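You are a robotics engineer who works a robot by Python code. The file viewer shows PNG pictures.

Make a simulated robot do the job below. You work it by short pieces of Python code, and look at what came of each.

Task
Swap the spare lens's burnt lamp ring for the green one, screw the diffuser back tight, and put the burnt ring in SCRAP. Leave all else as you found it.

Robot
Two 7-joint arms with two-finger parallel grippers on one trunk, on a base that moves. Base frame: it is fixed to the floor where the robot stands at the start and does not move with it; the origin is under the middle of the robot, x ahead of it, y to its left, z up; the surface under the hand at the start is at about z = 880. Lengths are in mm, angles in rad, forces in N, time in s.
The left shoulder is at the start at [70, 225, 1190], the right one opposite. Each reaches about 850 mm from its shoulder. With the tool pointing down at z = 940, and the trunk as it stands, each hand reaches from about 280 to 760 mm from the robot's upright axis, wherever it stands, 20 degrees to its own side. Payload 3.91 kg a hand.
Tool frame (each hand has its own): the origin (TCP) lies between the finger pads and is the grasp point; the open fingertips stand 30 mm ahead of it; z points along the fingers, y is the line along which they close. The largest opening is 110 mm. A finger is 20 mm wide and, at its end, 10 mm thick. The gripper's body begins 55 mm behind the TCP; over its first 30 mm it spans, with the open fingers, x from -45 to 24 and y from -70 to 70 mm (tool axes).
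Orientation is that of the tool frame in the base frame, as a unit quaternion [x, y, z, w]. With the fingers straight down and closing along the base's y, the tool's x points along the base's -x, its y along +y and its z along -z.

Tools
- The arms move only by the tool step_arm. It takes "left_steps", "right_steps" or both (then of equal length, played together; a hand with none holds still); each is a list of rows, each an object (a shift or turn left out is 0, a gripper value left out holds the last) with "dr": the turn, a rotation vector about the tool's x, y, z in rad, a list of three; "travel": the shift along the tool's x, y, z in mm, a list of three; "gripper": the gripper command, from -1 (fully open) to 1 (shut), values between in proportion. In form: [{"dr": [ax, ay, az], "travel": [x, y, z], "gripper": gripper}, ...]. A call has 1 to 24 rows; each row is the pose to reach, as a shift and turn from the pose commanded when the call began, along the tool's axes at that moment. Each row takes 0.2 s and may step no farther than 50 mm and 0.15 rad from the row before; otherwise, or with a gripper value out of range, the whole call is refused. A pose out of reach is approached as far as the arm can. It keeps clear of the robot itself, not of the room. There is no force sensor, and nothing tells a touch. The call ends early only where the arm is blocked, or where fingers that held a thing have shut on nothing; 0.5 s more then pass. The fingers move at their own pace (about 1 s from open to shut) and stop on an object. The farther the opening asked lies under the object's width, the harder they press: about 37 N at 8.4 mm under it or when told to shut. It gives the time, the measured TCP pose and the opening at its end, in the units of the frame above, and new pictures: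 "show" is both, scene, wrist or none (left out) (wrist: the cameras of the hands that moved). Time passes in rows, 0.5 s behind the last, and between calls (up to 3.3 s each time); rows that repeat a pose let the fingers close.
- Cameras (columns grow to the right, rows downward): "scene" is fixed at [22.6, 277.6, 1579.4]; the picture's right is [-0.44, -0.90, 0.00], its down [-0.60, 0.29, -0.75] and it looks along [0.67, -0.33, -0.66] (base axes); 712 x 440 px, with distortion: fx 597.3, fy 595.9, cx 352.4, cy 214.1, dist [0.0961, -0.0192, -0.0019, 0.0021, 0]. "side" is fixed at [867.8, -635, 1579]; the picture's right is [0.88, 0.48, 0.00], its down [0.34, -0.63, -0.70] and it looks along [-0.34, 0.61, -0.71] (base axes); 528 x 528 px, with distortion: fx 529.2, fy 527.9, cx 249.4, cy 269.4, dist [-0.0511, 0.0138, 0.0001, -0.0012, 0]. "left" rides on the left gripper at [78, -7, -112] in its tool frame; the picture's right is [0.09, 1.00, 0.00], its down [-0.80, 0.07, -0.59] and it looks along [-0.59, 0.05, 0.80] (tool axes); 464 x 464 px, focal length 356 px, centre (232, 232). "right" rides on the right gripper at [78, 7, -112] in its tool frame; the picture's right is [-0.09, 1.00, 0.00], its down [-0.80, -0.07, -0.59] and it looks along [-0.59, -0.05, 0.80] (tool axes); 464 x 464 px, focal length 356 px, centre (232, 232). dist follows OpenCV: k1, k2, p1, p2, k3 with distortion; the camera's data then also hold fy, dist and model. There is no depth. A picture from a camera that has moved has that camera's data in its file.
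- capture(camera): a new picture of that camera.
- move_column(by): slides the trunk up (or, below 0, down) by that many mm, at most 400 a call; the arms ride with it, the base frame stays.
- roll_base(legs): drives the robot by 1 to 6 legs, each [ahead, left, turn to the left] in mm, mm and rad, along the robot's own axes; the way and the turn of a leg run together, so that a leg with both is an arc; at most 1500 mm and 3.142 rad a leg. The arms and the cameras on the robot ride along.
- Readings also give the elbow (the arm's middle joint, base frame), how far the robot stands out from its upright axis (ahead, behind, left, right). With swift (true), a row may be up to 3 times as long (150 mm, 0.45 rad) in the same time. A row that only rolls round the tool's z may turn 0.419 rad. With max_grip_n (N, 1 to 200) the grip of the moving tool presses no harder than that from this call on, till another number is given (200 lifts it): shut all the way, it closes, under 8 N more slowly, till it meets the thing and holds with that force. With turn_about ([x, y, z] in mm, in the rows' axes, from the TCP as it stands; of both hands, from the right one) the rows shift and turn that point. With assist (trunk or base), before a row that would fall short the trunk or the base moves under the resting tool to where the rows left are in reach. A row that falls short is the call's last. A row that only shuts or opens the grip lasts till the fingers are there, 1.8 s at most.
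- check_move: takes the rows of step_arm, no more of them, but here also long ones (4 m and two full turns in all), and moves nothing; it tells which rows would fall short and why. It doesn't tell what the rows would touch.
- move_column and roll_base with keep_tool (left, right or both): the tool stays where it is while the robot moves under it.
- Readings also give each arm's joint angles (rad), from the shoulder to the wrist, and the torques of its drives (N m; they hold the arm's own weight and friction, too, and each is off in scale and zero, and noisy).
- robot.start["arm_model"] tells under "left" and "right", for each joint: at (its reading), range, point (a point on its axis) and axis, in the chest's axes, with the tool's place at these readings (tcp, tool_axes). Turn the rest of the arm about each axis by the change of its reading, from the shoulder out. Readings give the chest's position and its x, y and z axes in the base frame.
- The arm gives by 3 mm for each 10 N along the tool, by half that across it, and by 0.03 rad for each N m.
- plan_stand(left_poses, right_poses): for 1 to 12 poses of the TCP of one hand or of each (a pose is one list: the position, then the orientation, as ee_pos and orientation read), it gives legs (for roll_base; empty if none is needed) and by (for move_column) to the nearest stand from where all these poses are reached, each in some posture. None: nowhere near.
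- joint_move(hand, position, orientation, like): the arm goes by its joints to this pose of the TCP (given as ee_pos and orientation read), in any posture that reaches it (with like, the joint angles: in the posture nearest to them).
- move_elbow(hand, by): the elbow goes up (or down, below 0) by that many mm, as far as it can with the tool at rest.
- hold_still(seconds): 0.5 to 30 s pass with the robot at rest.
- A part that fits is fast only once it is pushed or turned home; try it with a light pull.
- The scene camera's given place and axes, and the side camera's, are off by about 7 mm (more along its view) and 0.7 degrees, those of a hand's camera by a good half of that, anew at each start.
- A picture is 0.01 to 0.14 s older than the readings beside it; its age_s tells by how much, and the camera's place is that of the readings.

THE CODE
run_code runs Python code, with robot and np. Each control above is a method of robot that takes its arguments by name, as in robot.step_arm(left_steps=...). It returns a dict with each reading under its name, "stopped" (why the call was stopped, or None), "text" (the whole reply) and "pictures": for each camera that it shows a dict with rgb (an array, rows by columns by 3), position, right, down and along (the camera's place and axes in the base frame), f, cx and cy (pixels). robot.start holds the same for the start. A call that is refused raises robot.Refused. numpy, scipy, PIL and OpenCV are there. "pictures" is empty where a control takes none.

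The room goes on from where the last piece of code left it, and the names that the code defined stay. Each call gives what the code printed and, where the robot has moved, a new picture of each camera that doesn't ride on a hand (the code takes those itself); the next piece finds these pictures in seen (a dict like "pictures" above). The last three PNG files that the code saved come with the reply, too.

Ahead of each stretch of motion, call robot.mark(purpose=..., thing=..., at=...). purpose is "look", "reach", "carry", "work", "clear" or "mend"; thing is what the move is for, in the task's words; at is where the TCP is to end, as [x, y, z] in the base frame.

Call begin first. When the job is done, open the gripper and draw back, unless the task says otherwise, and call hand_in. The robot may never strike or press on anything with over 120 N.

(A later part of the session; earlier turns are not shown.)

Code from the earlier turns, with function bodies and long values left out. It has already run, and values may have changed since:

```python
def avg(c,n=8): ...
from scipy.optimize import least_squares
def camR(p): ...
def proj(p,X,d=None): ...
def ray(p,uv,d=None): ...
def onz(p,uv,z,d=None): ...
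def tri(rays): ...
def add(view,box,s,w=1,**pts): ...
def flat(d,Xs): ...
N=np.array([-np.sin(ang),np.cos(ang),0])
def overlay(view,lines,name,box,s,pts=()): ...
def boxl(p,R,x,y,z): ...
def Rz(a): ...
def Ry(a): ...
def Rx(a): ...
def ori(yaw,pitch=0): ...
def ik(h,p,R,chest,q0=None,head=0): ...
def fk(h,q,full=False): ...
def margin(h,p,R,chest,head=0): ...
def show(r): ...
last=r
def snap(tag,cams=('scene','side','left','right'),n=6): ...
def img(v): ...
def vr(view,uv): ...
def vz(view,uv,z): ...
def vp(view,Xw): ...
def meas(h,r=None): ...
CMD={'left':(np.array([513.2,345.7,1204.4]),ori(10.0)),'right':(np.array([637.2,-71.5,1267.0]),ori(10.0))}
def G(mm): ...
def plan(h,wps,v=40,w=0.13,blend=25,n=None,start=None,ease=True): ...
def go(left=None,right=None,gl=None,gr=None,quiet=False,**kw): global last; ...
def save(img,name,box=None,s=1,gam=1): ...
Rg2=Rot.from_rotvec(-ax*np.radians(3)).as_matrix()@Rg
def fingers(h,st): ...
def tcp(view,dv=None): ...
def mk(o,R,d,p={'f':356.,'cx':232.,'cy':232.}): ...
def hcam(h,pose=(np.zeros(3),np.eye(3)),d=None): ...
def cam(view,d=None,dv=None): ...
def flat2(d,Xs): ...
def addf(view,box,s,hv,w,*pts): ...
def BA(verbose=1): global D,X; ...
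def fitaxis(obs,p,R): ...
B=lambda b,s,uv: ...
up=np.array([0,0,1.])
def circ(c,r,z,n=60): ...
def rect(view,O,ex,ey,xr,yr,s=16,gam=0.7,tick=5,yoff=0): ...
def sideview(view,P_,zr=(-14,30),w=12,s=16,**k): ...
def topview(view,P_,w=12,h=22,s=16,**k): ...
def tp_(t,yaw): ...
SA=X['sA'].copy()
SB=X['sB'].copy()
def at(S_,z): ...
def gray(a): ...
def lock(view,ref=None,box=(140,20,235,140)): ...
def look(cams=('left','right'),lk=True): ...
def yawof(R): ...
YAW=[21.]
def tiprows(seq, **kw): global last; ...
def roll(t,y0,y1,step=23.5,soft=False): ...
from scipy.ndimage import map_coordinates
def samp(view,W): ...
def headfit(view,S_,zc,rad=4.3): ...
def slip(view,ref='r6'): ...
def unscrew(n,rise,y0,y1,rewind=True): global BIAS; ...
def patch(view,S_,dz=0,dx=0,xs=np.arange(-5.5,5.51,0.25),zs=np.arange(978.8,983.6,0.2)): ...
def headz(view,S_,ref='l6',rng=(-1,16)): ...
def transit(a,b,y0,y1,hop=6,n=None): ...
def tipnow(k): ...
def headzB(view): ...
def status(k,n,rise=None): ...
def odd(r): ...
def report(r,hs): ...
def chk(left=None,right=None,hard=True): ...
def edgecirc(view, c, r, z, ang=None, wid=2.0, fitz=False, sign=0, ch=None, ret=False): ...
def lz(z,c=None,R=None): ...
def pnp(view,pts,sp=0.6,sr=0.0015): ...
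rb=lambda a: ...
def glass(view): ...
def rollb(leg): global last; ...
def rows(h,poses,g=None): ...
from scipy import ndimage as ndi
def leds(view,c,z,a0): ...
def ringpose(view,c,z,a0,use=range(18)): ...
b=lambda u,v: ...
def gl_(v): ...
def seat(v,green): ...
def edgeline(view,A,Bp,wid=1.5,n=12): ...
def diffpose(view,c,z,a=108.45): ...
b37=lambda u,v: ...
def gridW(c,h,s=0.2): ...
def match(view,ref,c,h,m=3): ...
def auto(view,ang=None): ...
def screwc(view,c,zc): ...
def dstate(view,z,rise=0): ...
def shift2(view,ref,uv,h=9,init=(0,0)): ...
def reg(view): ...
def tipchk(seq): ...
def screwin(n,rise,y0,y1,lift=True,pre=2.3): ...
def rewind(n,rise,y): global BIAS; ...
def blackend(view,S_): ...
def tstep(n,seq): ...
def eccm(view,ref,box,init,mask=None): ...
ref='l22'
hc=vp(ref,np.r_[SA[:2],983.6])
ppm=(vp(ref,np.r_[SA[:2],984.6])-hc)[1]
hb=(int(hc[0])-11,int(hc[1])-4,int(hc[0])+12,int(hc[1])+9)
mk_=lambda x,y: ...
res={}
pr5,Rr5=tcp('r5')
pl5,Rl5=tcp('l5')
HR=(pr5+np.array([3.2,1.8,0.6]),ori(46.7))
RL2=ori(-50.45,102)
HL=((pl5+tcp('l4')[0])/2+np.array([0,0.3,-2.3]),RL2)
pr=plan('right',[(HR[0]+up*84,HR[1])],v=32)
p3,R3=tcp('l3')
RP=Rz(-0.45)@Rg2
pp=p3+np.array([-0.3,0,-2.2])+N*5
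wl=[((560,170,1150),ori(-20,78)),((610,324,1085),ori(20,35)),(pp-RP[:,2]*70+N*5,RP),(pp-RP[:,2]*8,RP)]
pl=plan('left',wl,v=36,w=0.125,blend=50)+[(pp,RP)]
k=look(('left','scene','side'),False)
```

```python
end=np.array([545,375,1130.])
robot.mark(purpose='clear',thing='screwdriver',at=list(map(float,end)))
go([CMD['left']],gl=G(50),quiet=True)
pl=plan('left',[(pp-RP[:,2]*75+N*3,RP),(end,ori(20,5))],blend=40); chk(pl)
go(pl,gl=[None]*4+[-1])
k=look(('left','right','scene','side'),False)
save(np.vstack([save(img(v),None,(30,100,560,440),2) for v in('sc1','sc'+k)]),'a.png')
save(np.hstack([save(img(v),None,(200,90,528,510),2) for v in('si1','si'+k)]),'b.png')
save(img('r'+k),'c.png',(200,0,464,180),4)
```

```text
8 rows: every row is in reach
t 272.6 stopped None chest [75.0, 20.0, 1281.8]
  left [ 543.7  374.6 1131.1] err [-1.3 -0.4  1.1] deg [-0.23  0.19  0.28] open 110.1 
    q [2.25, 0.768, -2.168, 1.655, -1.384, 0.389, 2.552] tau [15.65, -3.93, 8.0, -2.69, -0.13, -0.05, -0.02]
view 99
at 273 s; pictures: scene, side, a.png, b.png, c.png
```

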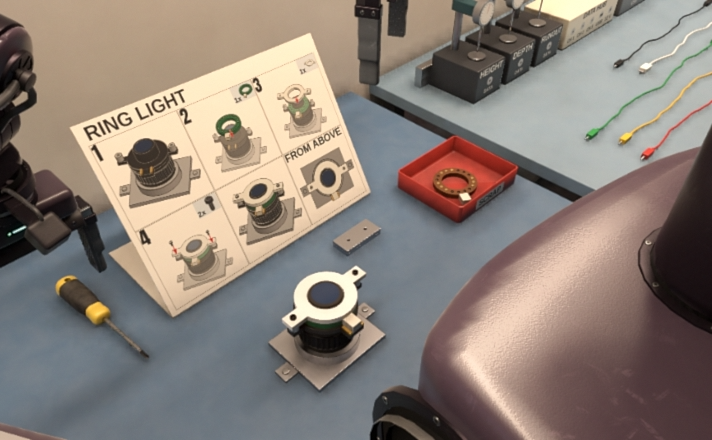

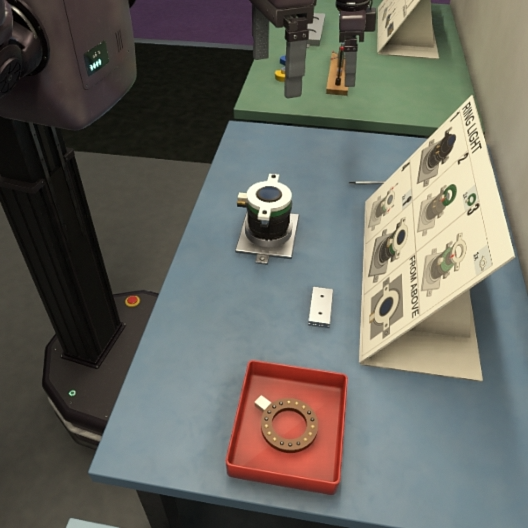

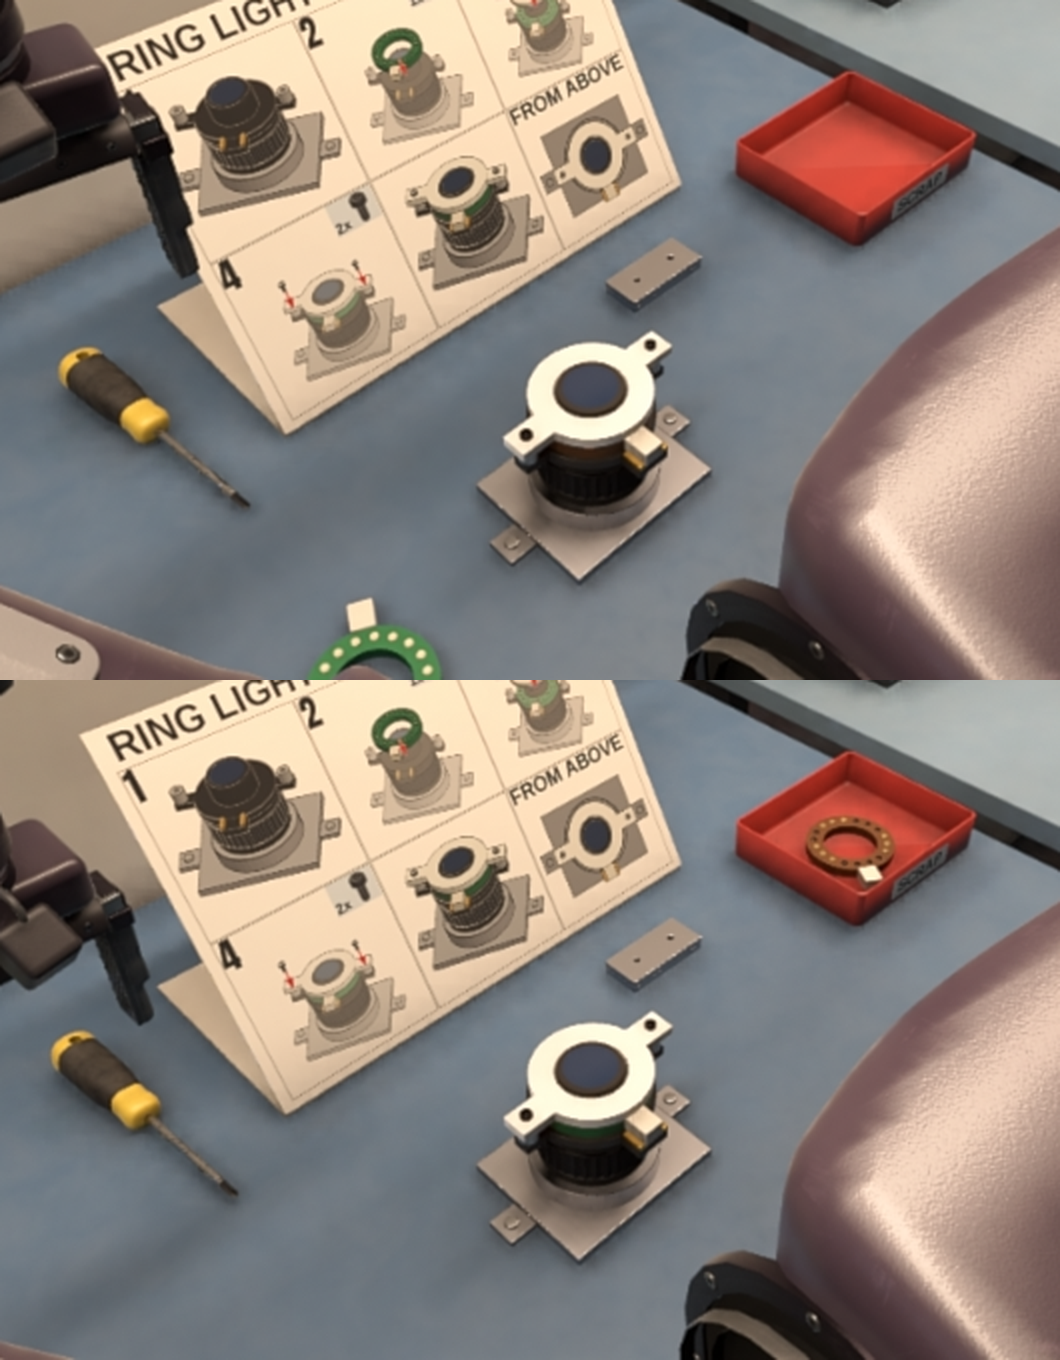

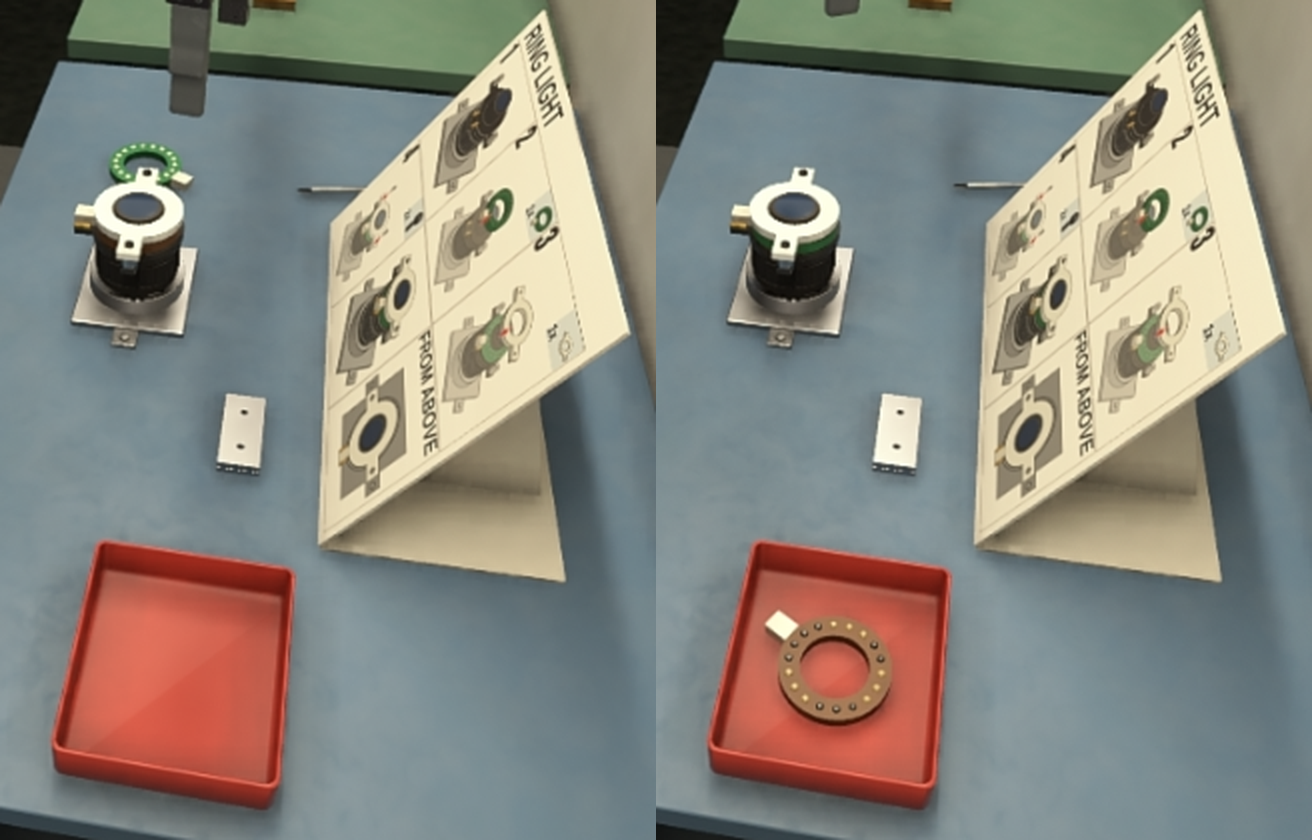

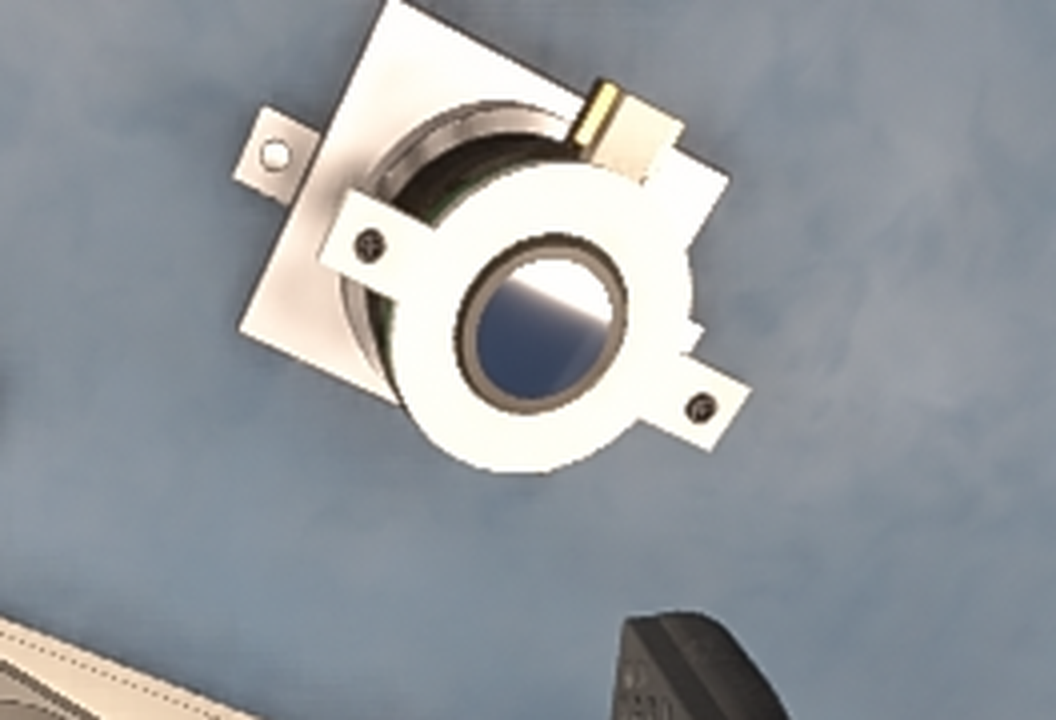

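Request:
hand_in()

```text
Handed in.
```

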